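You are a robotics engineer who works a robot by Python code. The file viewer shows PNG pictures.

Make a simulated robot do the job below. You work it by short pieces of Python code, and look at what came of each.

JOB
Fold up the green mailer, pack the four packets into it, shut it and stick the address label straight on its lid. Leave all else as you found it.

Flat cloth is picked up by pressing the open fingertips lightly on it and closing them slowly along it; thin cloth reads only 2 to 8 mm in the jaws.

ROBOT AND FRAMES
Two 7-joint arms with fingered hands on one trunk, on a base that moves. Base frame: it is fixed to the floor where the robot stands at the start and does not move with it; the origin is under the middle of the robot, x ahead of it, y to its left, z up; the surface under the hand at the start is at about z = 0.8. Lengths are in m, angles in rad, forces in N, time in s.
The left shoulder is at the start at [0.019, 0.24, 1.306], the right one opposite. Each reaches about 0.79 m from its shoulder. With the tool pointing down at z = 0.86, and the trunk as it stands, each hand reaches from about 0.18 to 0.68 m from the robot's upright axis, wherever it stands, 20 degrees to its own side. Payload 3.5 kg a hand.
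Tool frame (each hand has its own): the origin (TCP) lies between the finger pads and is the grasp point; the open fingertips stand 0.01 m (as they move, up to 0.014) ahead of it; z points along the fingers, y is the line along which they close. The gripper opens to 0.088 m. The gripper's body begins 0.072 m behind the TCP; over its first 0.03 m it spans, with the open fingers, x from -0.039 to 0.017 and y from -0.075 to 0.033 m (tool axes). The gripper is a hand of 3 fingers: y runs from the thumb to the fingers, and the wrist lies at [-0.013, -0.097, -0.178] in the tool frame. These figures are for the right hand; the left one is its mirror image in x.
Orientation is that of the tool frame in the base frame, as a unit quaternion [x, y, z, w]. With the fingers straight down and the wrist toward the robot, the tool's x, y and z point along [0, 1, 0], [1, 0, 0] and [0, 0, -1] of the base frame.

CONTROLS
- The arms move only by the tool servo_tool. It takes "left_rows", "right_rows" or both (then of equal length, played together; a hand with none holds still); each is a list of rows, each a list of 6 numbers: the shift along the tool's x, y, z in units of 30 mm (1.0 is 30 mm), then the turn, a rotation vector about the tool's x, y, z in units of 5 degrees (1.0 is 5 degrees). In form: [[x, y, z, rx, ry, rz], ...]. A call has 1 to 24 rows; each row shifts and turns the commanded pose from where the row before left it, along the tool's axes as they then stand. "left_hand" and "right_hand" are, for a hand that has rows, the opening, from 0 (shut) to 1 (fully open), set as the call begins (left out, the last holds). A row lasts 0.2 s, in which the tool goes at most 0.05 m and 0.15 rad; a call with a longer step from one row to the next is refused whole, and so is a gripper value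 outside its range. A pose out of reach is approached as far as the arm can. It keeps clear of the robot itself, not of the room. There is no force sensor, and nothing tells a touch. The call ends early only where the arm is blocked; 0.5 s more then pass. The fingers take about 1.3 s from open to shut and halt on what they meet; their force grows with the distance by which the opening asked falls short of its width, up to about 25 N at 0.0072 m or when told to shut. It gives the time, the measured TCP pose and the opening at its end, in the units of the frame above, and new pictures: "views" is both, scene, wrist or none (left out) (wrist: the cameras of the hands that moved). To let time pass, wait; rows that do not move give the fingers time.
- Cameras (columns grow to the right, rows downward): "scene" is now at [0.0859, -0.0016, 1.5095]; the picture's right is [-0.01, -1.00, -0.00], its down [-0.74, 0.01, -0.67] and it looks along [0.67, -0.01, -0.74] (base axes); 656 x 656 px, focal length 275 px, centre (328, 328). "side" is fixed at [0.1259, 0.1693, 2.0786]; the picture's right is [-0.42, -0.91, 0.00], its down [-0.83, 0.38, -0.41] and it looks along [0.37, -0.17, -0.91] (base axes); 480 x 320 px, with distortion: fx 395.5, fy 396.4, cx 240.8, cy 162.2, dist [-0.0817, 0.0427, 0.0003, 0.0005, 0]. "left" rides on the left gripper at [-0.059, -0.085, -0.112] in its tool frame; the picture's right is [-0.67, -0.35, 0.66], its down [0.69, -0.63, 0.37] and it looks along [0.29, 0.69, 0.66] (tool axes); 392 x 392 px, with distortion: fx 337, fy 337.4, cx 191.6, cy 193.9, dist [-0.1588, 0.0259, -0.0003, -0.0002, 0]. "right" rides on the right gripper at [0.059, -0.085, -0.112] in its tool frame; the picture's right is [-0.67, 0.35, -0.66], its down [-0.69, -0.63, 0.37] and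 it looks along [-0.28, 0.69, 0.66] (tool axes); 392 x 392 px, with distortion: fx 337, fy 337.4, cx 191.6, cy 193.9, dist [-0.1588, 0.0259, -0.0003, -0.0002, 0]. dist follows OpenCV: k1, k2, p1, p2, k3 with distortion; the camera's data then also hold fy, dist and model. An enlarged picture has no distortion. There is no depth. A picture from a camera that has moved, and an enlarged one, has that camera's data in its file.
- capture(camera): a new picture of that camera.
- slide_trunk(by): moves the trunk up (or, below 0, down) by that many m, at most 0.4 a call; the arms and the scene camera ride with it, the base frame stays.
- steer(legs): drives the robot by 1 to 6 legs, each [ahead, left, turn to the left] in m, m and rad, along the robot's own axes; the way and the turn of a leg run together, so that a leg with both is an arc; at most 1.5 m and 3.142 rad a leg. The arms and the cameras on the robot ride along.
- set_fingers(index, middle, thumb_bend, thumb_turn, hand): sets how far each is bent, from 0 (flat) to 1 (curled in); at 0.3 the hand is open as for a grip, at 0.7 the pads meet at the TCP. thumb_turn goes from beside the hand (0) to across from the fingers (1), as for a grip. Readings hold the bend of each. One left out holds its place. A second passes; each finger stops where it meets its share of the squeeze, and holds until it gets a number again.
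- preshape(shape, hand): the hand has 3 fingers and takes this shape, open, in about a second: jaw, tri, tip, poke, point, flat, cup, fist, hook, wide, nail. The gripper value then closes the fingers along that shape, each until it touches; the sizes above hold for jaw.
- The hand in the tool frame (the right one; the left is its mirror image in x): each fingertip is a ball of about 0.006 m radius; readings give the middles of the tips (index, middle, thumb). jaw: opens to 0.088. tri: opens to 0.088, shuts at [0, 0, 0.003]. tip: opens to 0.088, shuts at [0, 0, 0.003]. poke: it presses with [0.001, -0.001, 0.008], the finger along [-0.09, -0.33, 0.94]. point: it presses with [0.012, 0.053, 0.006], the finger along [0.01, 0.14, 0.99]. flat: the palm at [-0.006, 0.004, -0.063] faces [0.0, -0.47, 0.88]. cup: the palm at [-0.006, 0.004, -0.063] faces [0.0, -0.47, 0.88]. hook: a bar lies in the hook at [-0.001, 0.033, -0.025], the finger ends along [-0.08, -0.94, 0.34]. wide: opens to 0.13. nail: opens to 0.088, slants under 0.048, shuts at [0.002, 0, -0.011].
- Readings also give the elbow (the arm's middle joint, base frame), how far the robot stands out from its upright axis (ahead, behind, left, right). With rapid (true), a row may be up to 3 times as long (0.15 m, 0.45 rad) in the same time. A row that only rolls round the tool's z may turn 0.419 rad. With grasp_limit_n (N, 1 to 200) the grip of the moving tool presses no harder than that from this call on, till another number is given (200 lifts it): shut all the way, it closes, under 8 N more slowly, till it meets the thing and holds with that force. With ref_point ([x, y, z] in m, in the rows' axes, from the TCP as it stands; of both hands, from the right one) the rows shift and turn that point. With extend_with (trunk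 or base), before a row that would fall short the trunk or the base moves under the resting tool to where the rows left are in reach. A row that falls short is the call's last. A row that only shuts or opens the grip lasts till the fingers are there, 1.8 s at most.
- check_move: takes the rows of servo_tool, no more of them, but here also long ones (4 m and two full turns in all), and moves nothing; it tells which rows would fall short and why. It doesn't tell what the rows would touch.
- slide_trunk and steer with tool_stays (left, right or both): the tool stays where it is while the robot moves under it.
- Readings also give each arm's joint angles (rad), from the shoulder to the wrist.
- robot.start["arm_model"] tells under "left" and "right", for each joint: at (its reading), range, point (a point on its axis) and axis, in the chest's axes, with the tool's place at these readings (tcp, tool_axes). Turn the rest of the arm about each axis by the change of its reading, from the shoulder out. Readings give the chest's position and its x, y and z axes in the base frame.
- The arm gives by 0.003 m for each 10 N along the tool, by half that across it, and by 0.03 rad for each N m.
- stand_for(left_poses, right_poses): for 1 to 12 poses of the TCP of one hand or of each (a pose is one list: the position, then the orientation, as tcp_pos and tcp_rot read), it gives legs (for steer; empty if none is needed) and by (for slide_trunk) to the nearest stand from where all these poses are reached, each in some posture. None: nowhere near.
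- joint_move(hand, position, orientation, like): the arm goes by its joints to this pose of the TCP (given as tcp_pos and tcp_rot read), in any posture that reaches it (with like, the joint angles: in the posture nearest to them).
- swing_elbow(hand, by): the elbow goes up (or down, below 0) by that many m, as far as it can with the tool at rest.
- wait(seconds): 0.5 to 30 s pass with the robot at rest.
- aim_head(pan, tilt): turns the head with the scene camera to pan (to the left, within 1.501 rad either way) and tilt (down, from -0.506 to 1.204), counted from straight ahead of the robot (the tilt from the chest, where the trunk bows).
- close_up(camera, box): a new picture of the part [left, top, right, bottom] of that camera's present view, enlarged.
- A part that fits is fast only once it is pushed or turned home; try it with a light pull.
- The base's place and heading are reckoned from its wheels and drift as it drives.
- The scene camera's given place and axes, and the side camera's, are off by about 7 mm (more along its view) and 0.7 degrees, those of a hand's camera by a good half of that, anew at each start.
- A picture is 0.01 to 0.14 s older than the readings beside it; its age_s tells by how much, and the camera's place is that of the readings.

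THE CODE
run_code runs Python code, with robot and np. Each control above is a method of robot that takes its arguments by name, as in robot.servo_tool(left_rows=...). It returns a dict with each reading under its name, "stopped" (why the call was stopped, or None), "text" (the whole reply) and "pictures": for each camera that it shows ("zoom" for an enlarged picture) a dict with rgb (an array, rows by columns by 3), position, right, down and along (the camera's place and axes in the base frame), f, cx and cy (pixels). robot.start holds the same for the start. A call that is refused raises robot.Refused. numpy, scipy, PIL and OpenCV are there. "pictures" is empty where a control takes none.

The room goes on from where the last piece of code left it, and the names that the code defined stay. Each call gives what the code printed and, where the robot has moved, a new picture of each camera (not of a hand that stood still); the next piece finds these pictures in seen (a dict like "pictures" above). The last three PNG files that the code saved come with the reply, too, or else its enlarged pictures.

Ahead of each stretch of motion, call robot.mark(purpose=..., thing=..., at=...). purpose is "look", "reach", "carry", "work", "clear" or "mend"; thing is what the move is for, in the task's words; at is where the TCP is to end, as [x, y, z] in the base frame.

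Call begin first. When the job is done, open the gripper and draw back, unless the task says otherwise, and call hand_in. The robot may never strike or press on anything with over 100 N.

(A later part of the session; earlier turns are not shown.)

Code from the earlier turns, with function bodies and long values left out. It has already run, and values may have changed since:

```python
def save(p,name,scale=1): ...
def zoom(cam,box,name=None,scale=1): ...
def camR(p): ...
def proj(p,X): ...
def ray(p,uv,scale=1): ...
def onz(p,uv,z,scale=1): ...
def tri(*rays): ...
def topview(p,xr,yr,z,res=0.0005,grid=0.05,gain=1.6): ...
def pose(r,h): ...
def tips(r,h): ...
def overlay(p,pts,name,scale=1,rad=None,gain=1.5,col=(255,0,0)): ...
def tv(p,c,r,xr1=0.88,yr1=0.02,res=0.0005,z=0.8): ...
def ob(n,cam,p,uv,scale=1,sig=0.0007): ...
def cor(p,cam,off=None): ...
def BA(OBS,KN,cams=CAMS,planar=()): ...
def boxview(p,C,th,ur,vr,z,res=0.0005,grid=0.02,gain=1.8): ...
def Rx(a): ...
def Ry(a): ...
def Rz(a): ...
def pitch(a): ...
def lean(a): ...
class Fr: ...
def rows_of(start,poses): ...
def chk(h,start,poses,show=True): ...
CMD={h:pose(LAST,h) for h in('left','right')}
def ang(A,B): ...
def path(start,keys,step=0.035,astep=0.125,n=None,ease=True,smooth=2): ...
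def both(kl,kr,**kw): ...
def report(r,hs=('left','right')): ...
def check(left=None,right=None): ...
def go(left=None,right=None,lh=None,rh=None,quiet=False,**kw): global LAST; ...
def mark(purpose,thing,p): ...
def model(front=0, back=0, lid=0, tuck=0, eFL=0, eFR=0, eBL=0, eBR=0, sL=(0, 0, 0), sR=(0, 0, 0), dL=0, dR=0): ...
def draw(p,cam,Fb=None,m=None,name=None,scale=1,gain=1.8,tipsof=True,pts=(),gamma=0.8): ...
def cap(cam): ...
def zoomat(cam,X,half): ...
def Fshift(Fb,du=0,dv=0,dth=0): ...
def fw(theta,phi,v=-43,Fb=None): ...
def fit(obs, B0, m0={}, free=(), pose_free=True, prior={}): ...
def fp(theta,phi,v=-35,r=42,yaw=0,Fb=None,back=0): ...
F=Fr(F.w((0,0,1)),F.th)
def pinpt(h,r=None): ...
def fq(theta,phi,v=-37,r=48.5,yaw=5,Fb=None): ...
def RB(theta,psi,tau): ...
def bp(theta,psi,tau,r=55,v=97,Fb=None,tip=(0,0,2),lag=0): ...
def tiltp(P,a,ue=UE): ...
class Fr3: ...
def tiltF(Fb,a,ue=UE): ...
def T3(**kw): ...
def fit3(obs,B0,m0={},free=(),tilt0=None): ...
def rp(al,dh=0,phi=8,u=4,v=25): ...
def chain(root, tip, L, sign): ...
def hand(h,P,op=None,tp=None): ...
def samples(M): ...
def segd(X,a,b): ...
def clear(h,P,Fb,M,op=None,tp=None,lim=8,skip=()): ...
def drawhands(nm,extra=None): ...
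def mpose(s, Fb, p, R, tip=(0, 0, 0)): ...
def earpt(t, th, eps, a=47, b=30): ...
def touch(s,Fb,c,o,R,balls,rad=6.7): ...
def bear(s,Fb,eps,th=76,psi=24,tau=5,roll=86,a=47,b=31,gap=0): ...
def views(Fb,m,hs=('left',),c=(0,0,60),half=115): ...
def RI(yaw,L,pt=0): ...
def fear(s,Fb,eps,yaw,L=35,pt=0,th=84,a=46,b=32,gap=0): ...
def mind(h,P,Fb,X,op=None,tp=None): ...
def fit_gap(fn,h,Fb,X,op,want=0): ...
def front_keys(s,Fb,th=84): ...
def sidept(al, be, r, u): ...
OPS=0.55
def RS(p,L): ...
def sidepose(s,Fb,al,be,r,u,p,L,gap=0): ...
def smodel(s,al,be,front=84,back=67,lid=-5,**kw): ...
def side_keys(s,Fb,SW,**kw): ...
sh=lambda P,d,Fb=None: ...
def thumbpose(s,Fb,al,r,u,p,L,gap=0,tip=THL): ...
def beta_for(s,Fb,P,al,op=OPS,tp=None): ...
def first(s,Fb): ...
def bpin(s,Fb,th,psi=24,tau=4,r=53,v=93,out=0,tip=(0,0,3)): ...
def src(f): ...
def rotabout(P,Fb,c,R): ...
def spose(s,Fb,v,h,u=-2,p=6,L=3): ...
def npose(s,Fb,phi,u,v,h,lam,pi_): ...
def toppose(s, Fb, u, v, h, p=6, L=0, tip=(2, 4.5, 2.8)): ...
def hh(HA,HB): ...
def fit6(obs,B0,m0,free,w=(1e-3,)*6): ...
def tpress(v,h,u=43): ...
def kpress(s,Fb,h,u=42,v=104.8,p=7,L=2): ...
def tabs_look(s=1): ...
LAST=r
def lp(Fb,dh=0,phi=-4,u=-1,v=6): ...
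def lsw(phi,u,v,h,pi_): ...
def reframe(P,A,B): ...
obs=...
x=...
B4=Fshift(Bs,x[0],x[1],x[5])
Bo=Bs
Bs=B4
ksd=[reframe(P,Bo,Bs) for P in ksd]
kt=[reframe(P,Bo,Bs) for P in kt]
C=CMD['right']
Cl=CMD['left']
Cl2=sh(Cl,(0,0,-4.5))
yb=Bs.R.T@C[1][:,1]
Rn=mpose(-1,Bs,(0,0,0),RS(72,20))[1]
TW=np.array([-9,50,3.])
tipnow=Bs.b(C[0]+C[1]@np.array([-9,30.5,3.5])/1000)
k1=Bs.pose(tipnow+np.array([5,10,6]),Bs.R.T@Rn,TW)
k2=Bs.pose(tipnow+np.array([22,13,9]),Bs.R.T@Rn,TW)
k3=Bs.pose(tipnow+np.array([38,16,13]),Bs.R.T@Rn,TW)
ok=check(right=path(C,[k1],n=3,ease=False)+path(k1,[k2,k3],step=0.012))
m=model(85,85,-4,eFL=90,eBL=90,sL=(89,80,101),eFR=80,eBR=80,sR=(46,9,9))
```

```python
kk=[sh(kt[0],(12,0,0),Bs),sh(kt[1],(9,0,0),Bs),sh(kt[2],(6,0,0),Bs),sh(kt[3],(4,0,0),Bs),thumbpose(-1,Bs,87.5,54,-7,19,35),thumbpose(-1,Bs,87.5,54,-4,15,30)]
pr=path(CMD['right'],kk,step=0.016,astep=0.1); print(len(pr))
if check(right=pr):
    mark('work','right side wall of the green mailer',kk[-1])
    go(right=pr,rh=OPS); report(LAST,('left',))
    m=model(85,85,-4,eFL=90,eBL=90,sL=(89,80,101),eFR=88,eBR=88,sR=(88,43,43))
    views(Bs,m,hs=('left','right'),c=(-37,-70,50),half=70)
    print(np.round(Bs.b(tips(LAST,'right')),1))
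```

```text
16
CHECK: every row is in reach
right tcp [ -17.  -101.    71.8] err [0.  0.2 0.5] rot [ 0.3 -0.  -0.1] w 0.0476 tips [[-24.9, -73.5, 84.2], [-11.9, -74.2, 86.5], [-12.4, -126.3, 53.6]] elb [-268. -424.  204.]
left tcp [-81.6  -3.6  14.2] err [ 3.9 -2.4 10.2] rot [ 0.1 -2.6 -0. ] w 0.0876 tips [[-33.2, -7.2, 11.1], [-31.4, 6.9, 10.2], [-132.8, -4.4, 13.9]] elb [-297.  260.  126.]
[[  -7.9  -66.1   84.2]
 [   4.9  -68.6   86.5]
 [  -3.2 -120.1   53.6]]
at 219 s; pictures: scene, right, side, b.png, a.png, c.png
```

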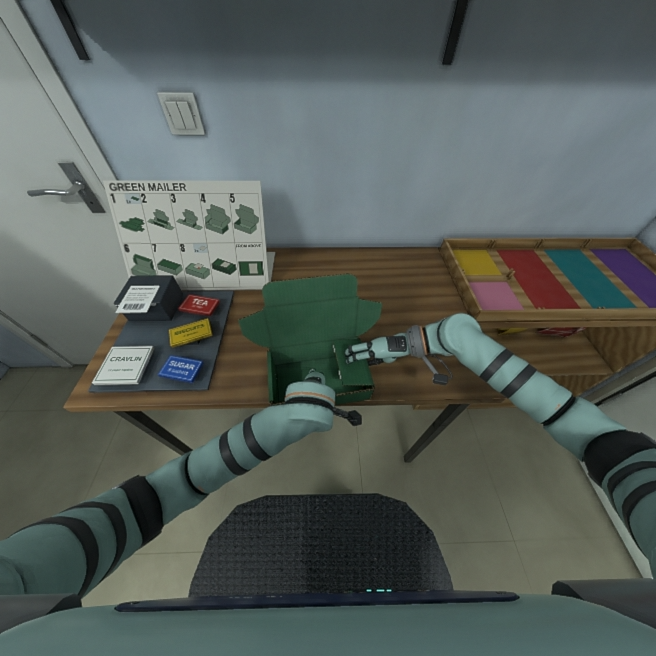

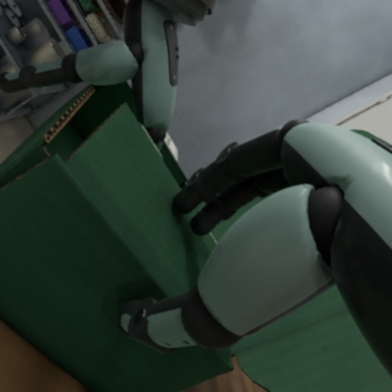

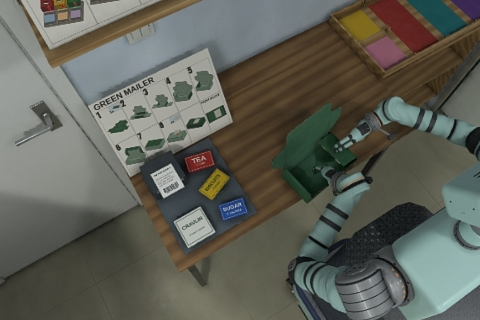

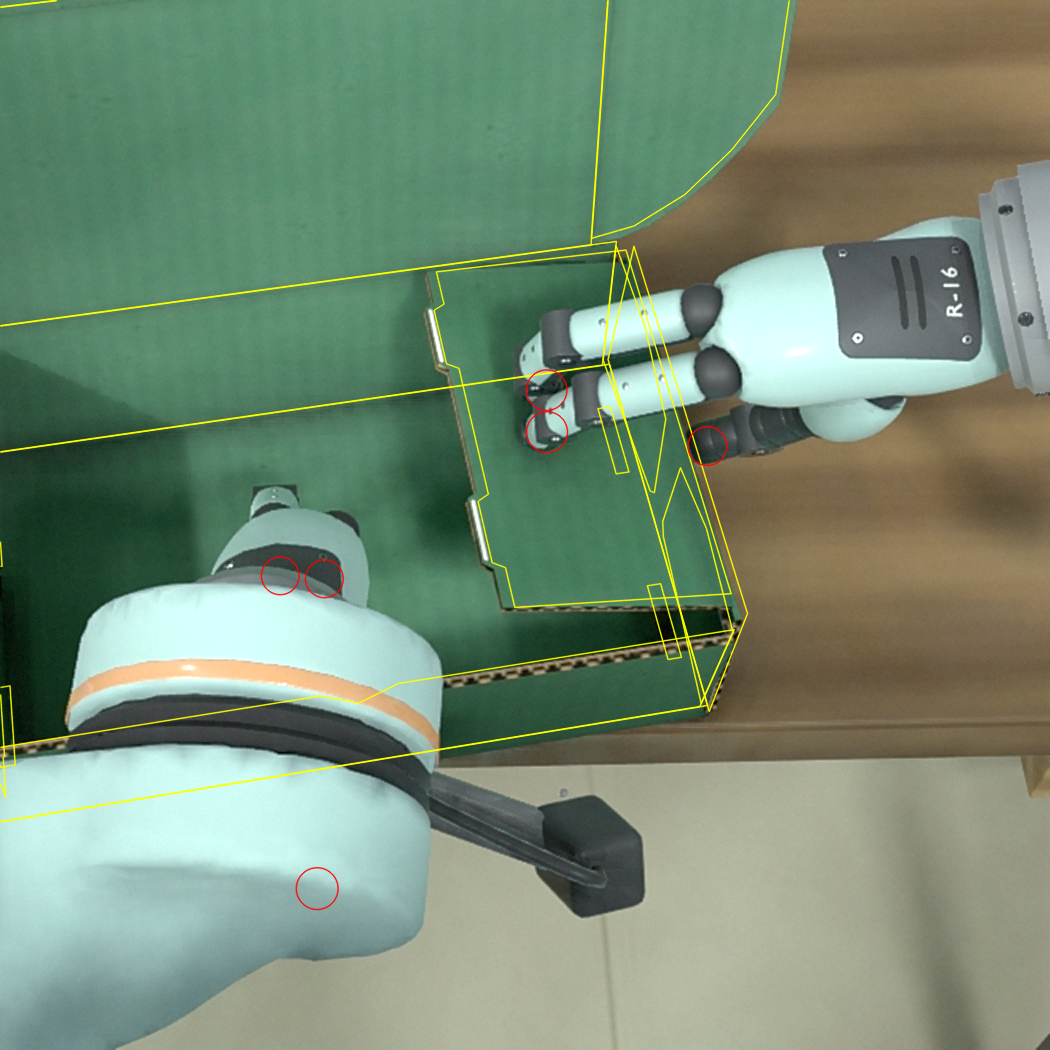

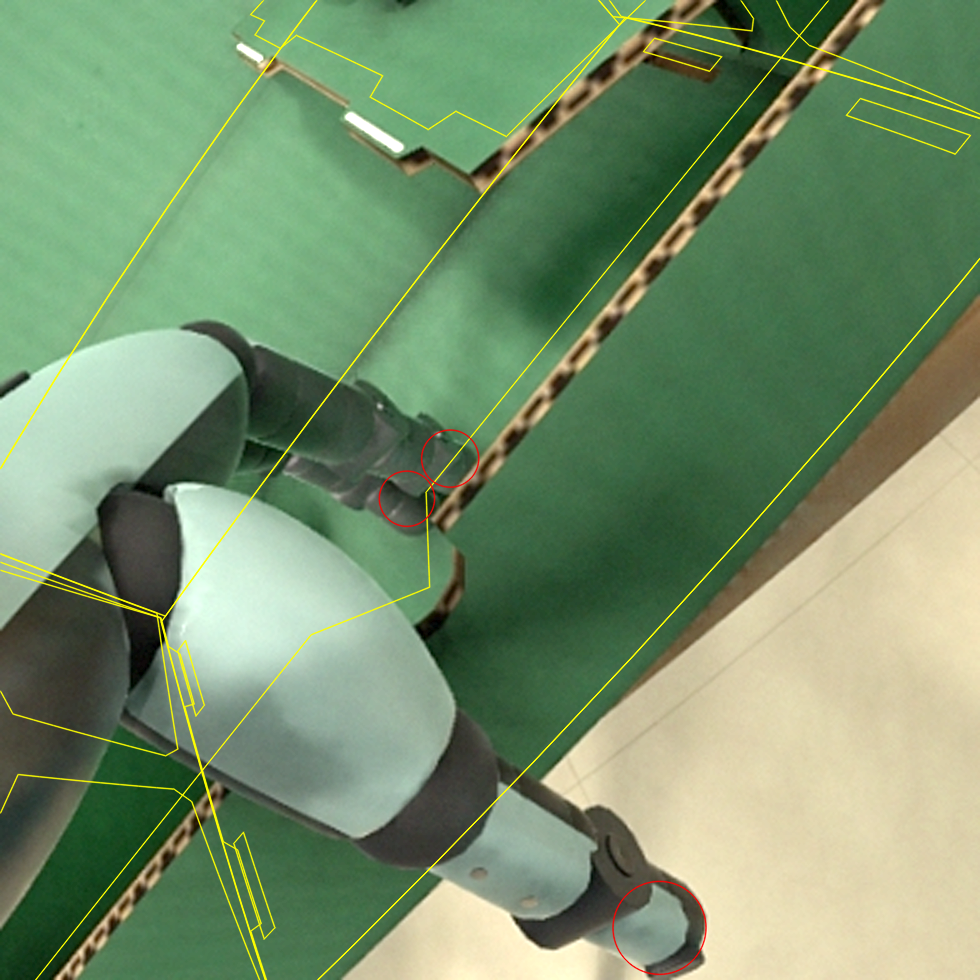

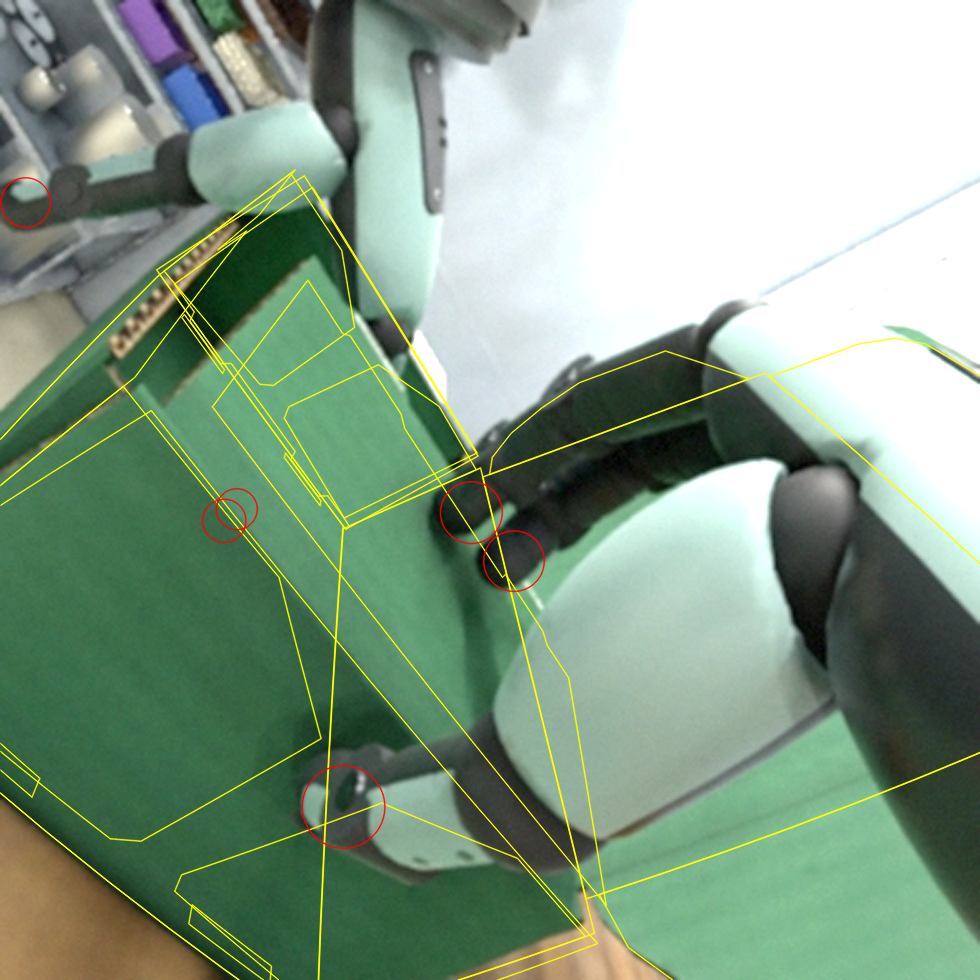

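```python
draw(zoomat('scene',Bs.w((-55,-95,45)),22),'scene',None,None,'d',1.6,gain=2.6,tipsof=False,gamma=0.7)
draw(zoomat('right',Bs.w((-60,-105,66)),55),'right',None,None,'e',2.5,3.5,tipsof=False)
obs=[('b',(503,608),'iR',11),('b',(427,273),'iR',2),('b',(617,246),'back',1),('b',(737,636),'front',1),('c',(115,348),'front',1),('c',(137,381),'oR',3),('c',(315,257),'iR',11),('c',(583,930),'oR',2),('a',(680,66),'slot-11','c'),('a',(478,184),'iR',11)]
x,m3=fit6(obs,Bs,dict(front=85,back=85,lid=-4,sR=[89,43,43]),free=('front','back',('sR',0),('sR',1),('sR',2)),w=(1e-3,1e-3,0.5,1,1,0.5))
```

```text
shift [-2.   1.7  1.1] roll,pitch,yaw [ 0.93  0.17 -0.36] {'front': 84.5, 'back': 83.8, 'lid': -4, 'sR': [90.1, 78.9, -0.0]} res [[-0.6, 1.3], [-0.4, 0.7], [-0.2, 0.1], [-1.1, 1.4], [0.4, 1.0], [0.7, 0.5], [-0.2, 0.6], [0.5, -0.4], [1.2, -0.8], [-0.5, -2.1]]
at 219 s; pictures: d.png, e.png
```

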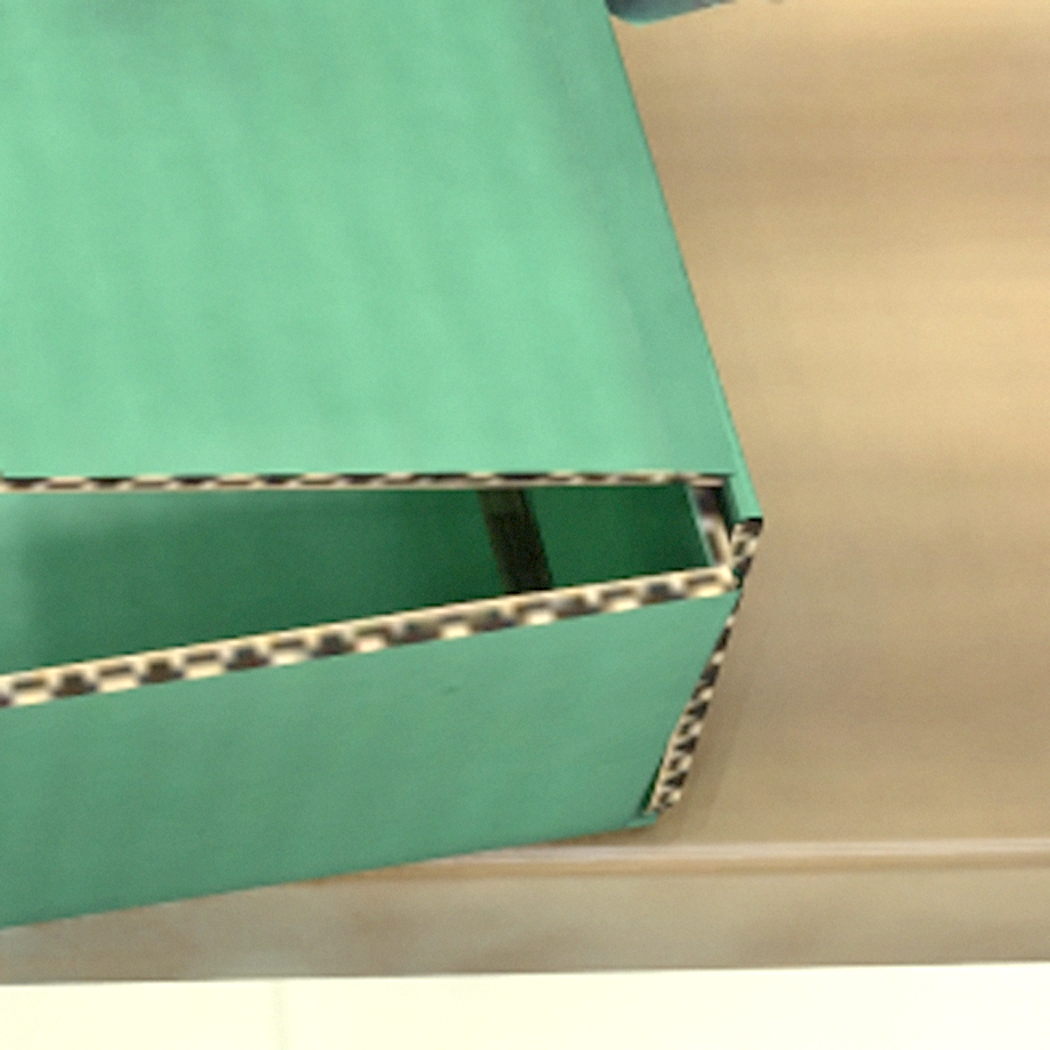

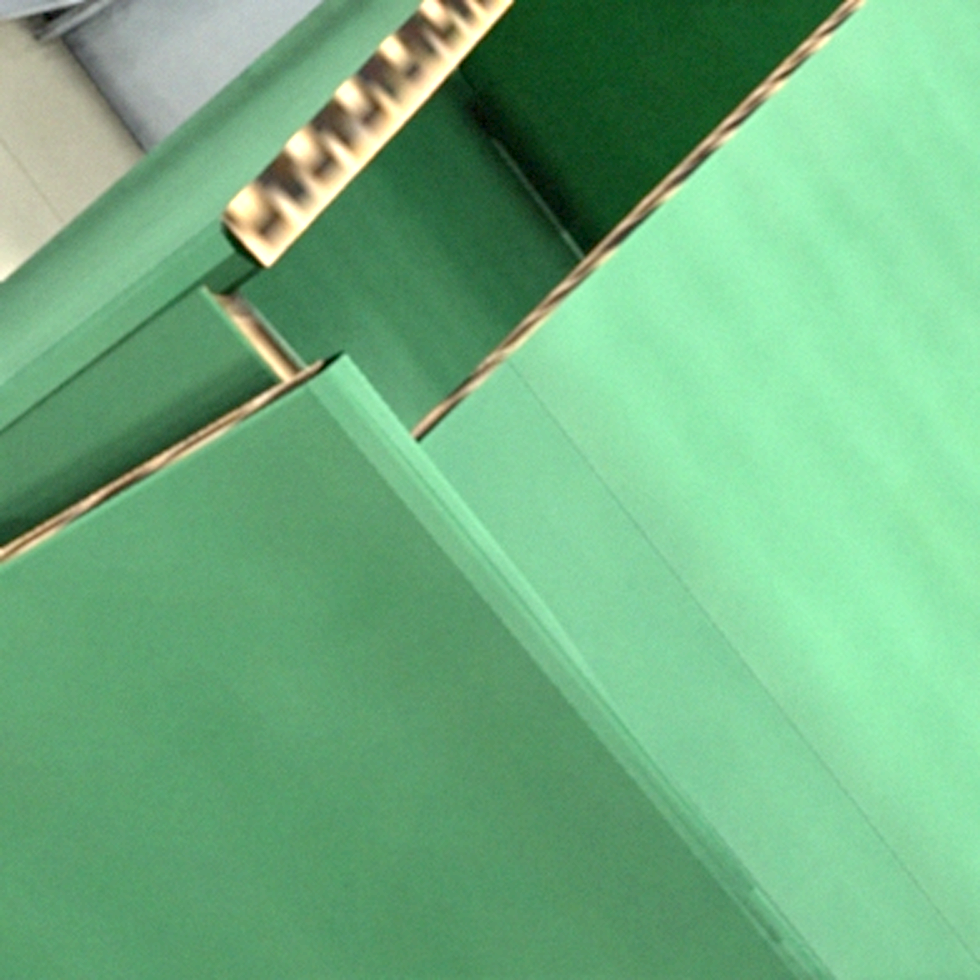

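```python
Bs=Fshift(Bs,-1.5,0.5,-0.2)
kr=[thumbpose(-1,Bs,*k) for k in[(86.5,50,-2,12,24),(86.5,44,-2,8,13),(86.5,40,-2,6,5)]]
fin=spose(-1,Bs,108,27,L=0)
mark('work','right inner wall of the green mailer',fin)
go(right=path(CMD['right'],kr,step=0.012,astep=0.11,ease=False)+[spose(-1,Bs,94,42,L=4)])
go(right=[spose(-1,Bs,98,39,L=3),spose(-1,Bs,101,35,L=2),spose(-1,Bs,101.5,34,L=2)],rh=0.3,grasp_limit_n=12)
print(np.round(Bs.b(tips(LAST,'right')),1))
draw(zoomat('scene',Bs.w((-20,-90,40)),36),'scene',None,None,'d',1.6,gain=2.6,tipsof=False,gamma=0.7)
draw(cap('left'),'left',None,None,'a',2.5,3.5,tipsof=False)
draw(zoomat('right',Bs.w((-60,-105,66)),55),'right',None,None,'e',2.5,3.5,tipsof=False)
```

```text
right tcp [ -18.1 -101.    45.3] err [-1.2 -0.9  3.3] rot [ 0.1  0.  -0.2] w 0.0485 tips [[-26.2, -72.6, 42.9], [-13.6, -70.3, 45.7], [-13.4, -131.7, 40.2]] elb [-207. -411.  255.]
right tcp [ -17.4 -107.    36.1] err [-1.6  0.5  2.1] rot [ 0.2  0.1 -0.2] w 0.0357 tips [[-25.9, -82.3, 34.2], [-12.0, -80.5, 34.6], [-14.3, -125.9, 33.2]] elb [-209. -415.  253.]
[[  -8.3  -75.2   34.2]
 [   5.7  -75.3   34.6]
 [  -3.1 -120.    33.2]]
at 223 s; pictures: scene, right, side, d.png, a.png, e.png
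```

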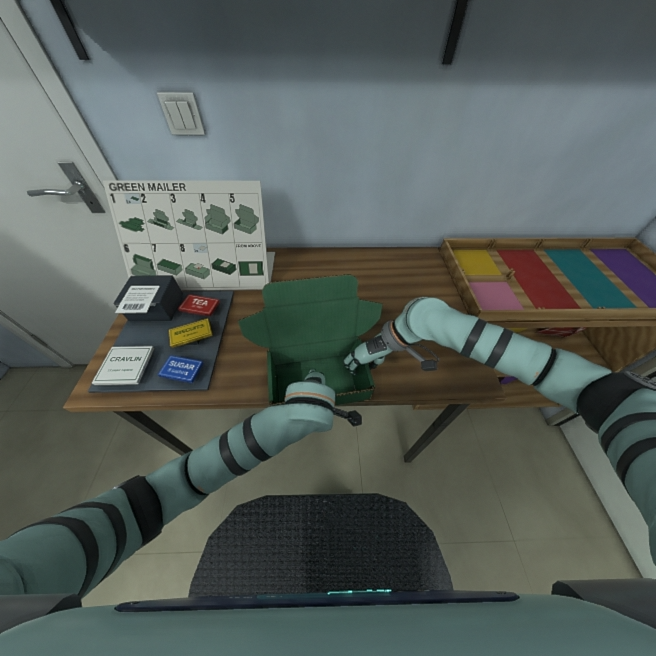

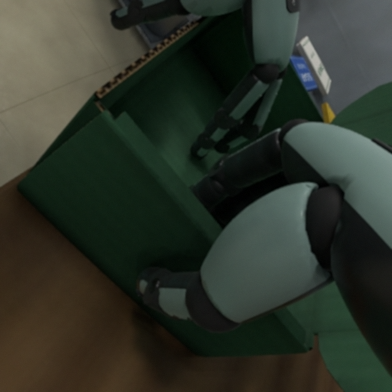

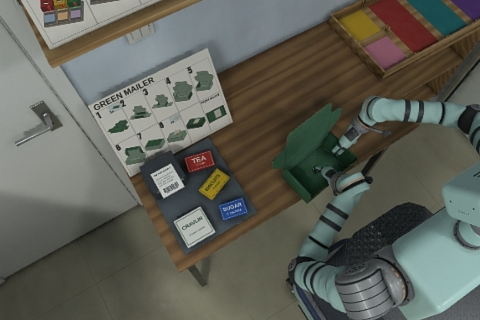

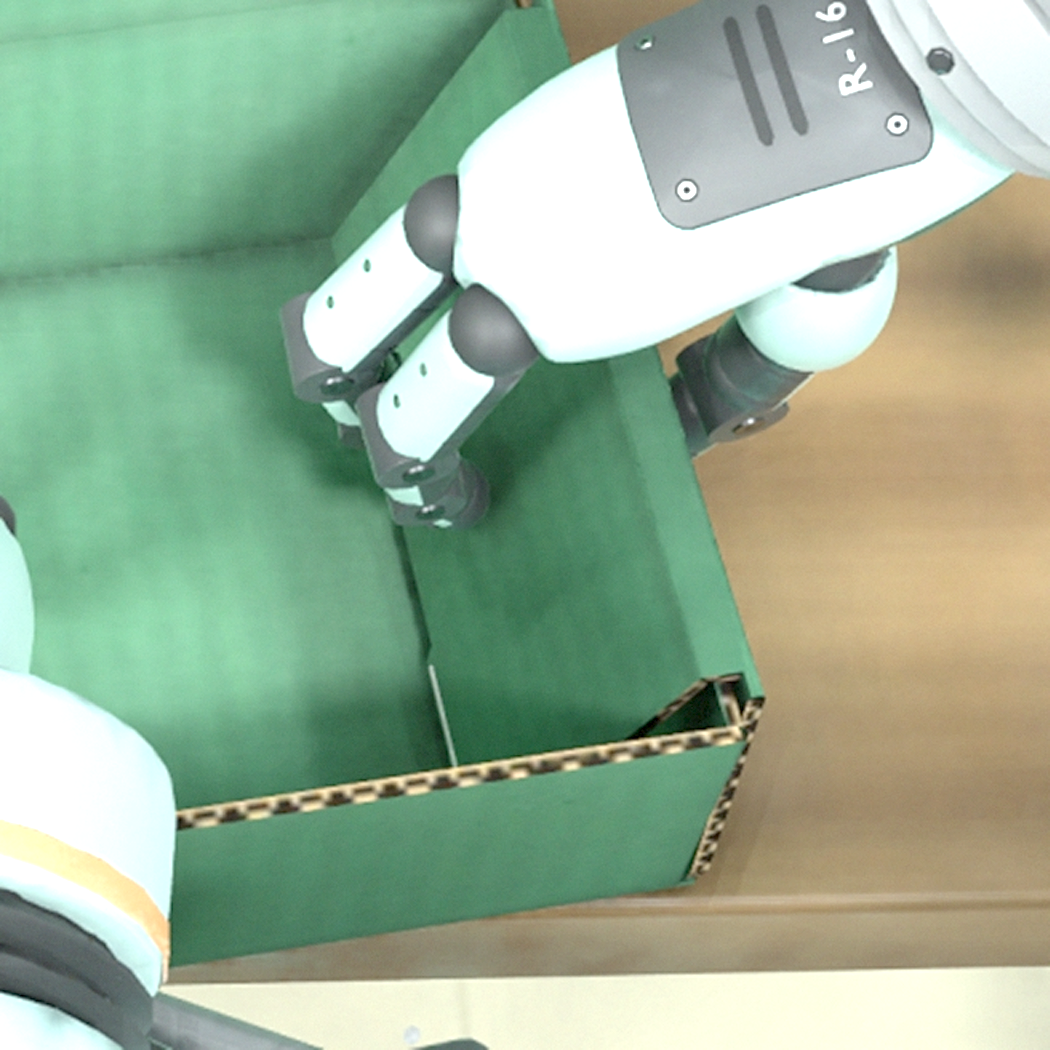

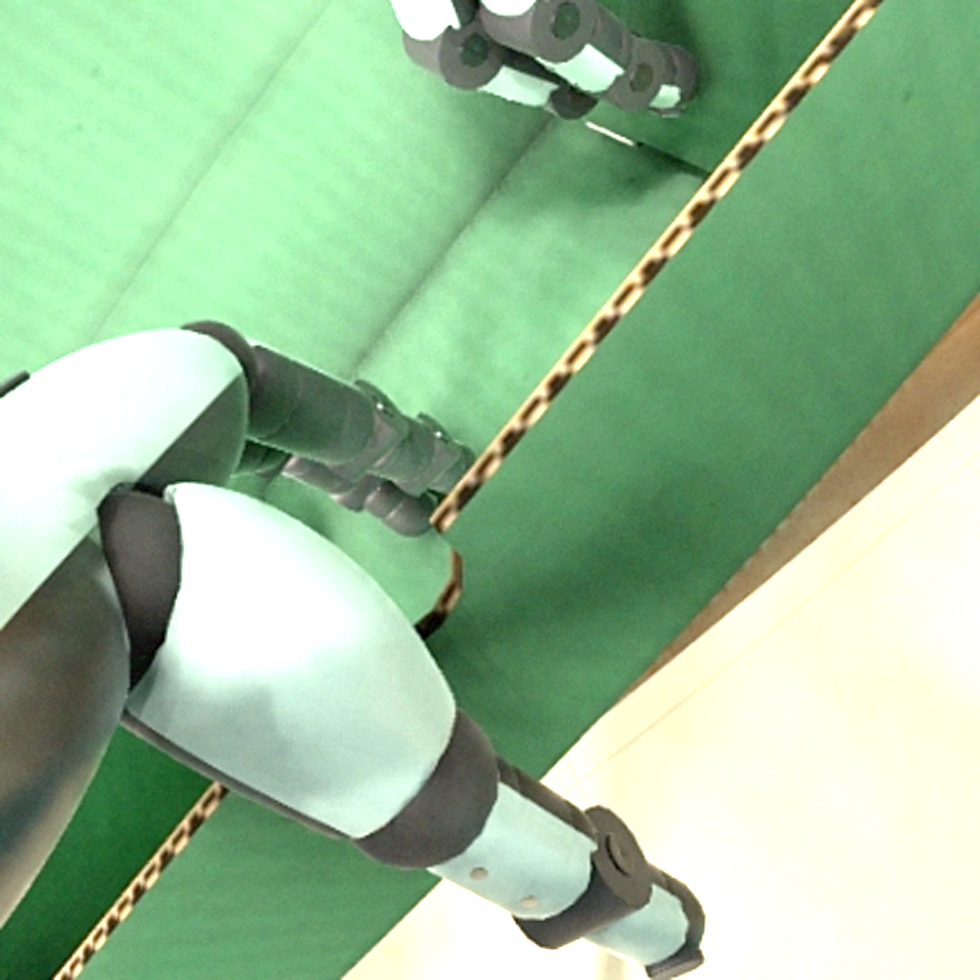

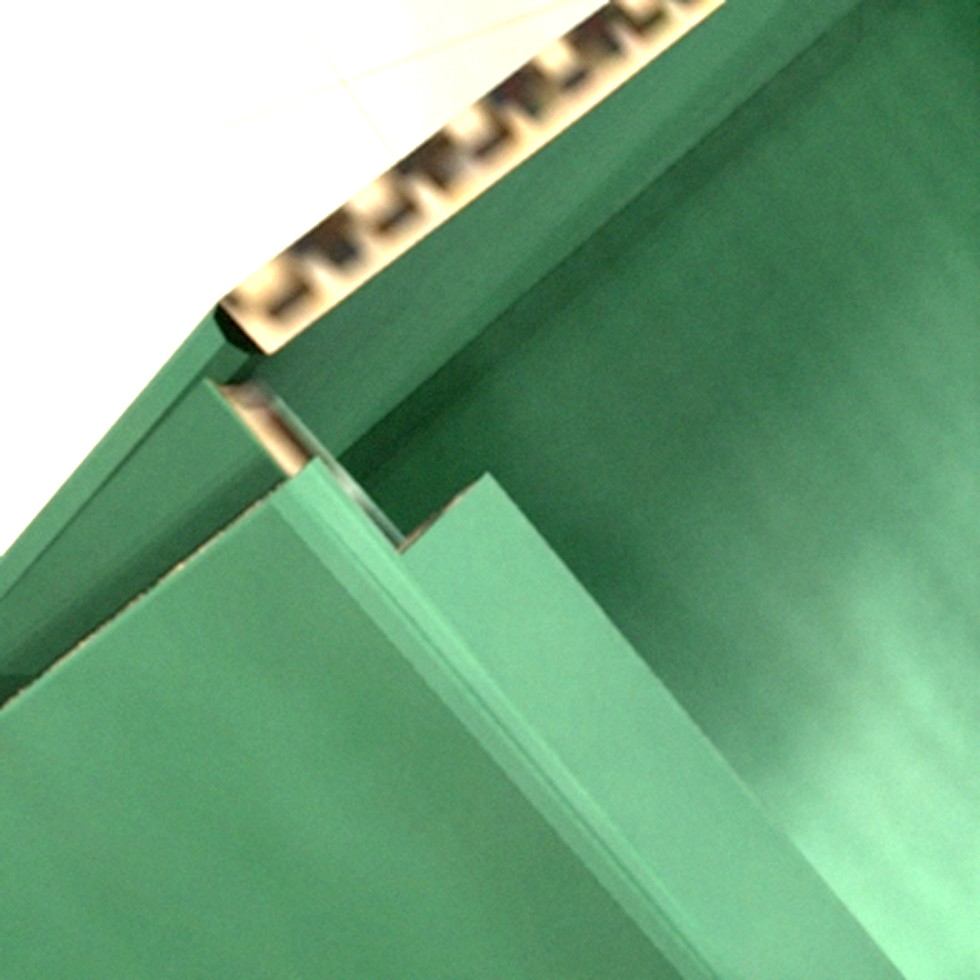

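```python
go(right=[spose(-1,Bs,105.5,30,L=1),fin,fin,fin],rh=0.0,grasp_limit_n=15)
r=robot.wait(seconds=0.6); LAST=r; report(r)
print(np.round(Bs.b(tips(LAST,'right')),1))
draw(zoomat('scene',Bs.w((-40,-95,35)),20),'scene',None,None,'d',1.6,gain=2.6,tipsof=False,gamma=0.7)
draw(zoomat('left',Bs.w((30,-104,10)),50),'left',None,None,'a',2.5,4,tipsof=False)
draw(zoomat('right',Bs.w((-60,-105,66)),55),'right',None,None,'e',2.5,3.5,tipsof=False)
```

```text
right tcp [ -15.9 -111.    32.3] err [-1.   2.9  5.3] rot [ 0.7 -0.2 -0. ] w 0.0205 tips [[-22.6, -95.9, 28.9], [-8.3, -93.8, 30.1], [-13.7, -121.4, 32.2]] elb [-208. -414.  257.]
left tcp [-81.4  -3.1  13.3] err [ 4.2 -2.   9.3] rot [-0.1 -2.6 -0.4] w 0.0876 tips [[-33.0, -7.0, 10.2], [-30.7, 7.4, 9.1], [-132.5, -3.6, 13.0]] elb [-294.  260.  127.]
right tcp [ -15.9 -111.1   32.3] err [-1.   2.8  5.3] rot [ 0.7 -0.2 -0. ] w 0.0205 tips [[-22.6, -96.0, 28.9], [-8.3, -93.9, 30.1], [-13.7, -121.5, 32.2]] elb [-208. -414.  257.]
[[  -7.   -89.1   28.9]
 [   7.4  -89.2   30.1]
 [  -1.9 -115.7   32.2]]
at 225 s; pictures: scene, right, side, d.png, a.png, e.png
```

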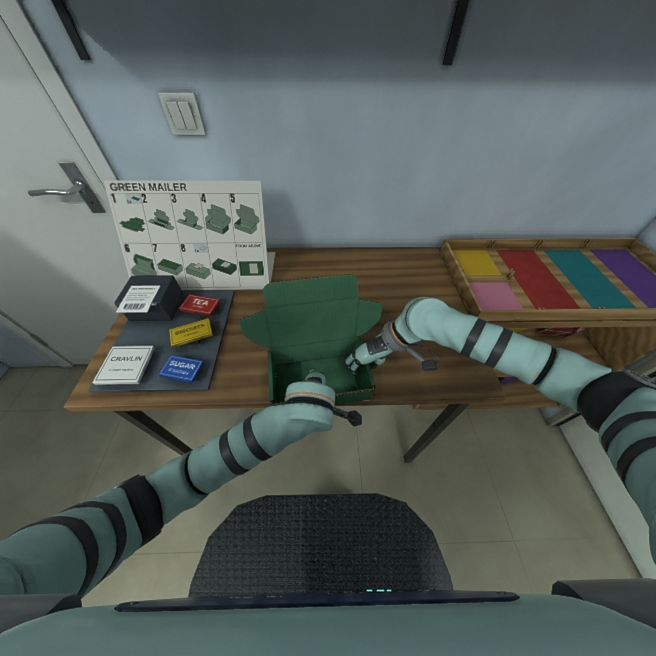

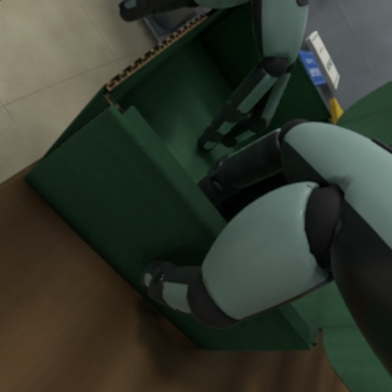

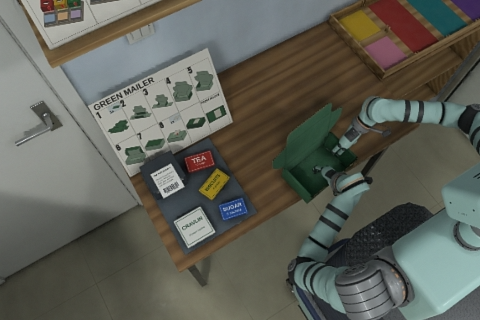

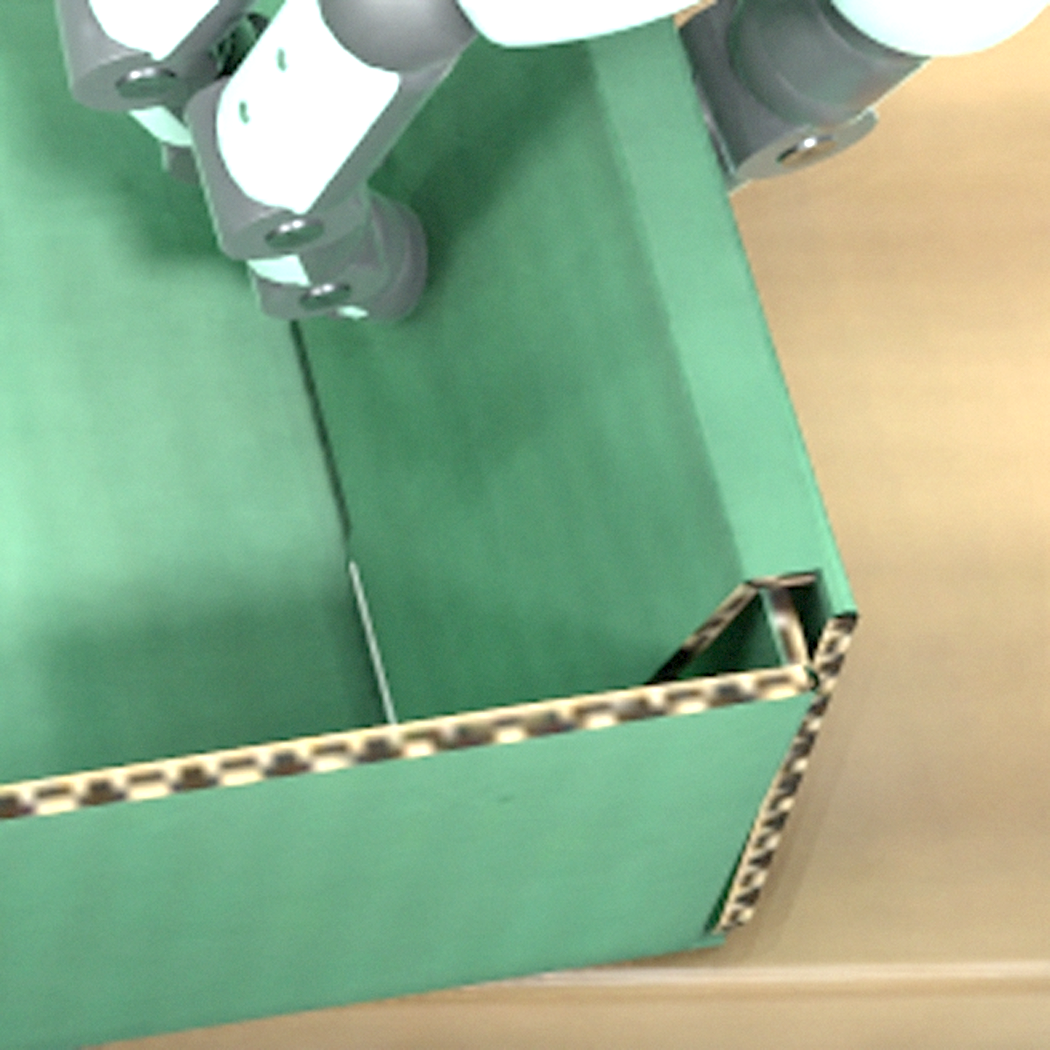

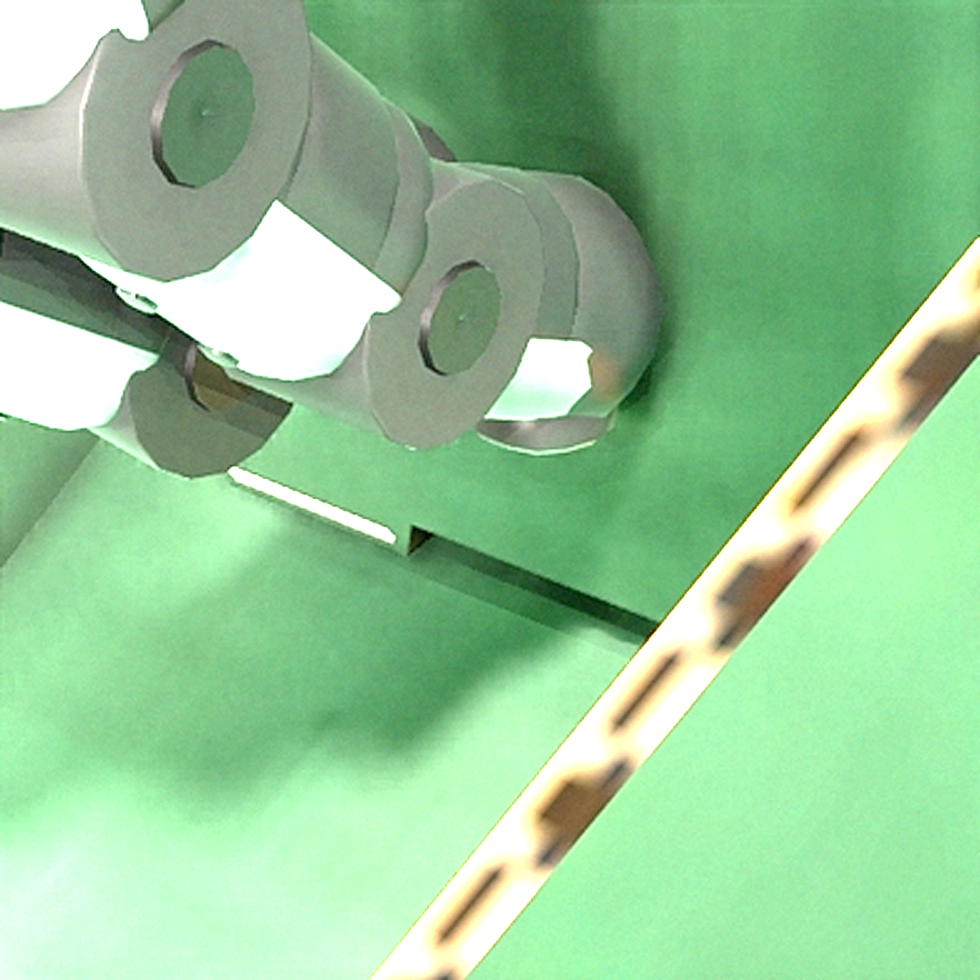

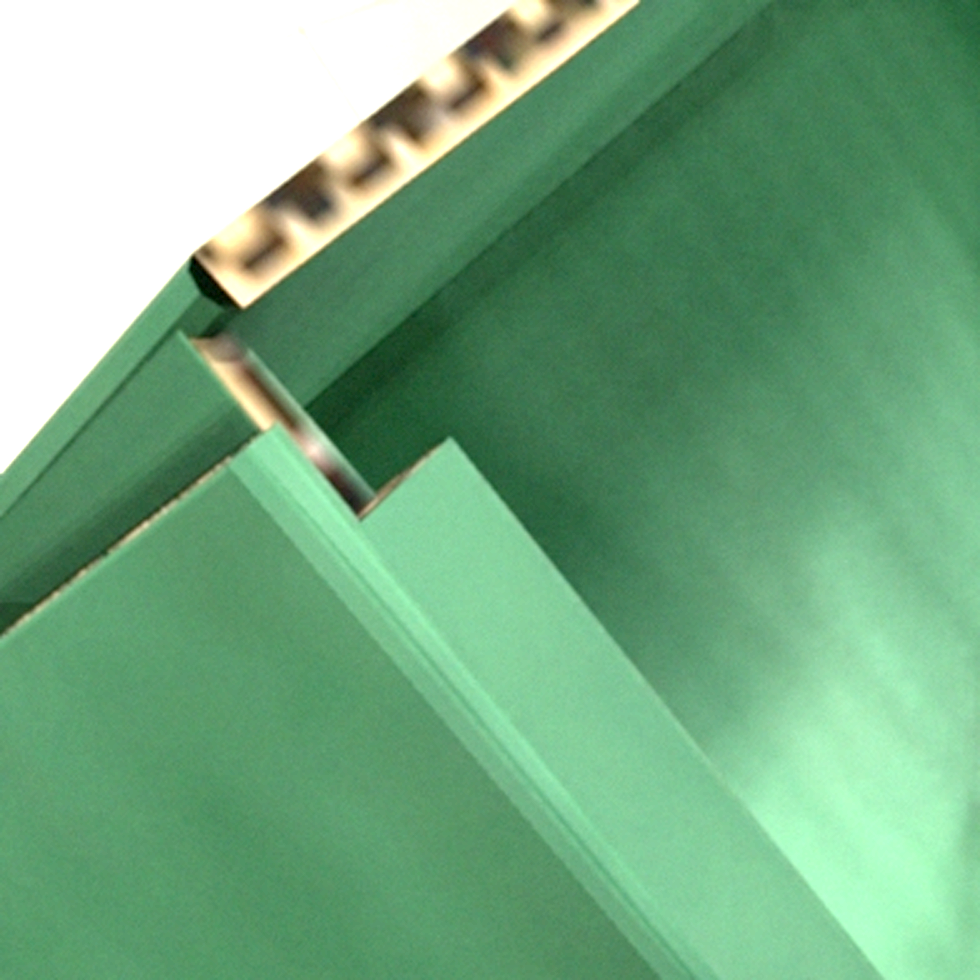

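```python
P=spose(-1,Bs,108,34,L=0)
go(right=[spose(-1,Bs,108,31,L=0),P,P,P],rh=0.0,grasp_limit_n=200)
print(np.round(Bs.b(tips(LAST,'right')),1))
draw(zoomat('scene',Bs.w((-40,-95,35)),20),'scene',None,None,'d',1.6,gain=2.6,tipsof=False,gamma=0.7)
draw(zoomat('left',Bs.w((30,-104,10)),50),'left',None,None,'a',2.5,4,tipsof=False)
draw(zoomat('right',Bs.w((-60,-105,66)),55),'right',None,None,'e',2.5,3.5,tipsof=False)
```

```text
right tcp [ -15.8 -115.    33.8] err [-0.9 -1.  -0.2] rot [ 0.4 -0.4 -0.1] w 0.009 tips [[-20.9, -107.1, 31.1], [-7.3, -104.2, 33.1], [-14.5, -122.2, 32.9]] elb [-206. -417.  261.]
[[  -6.9 -100.4   31.1]
 [   6.9  -99.5   33.1]
 [  -2.8 -116.3   32.9]]
at 226 s; pictures: scene, right, side, d.png, a.png, e.png
```

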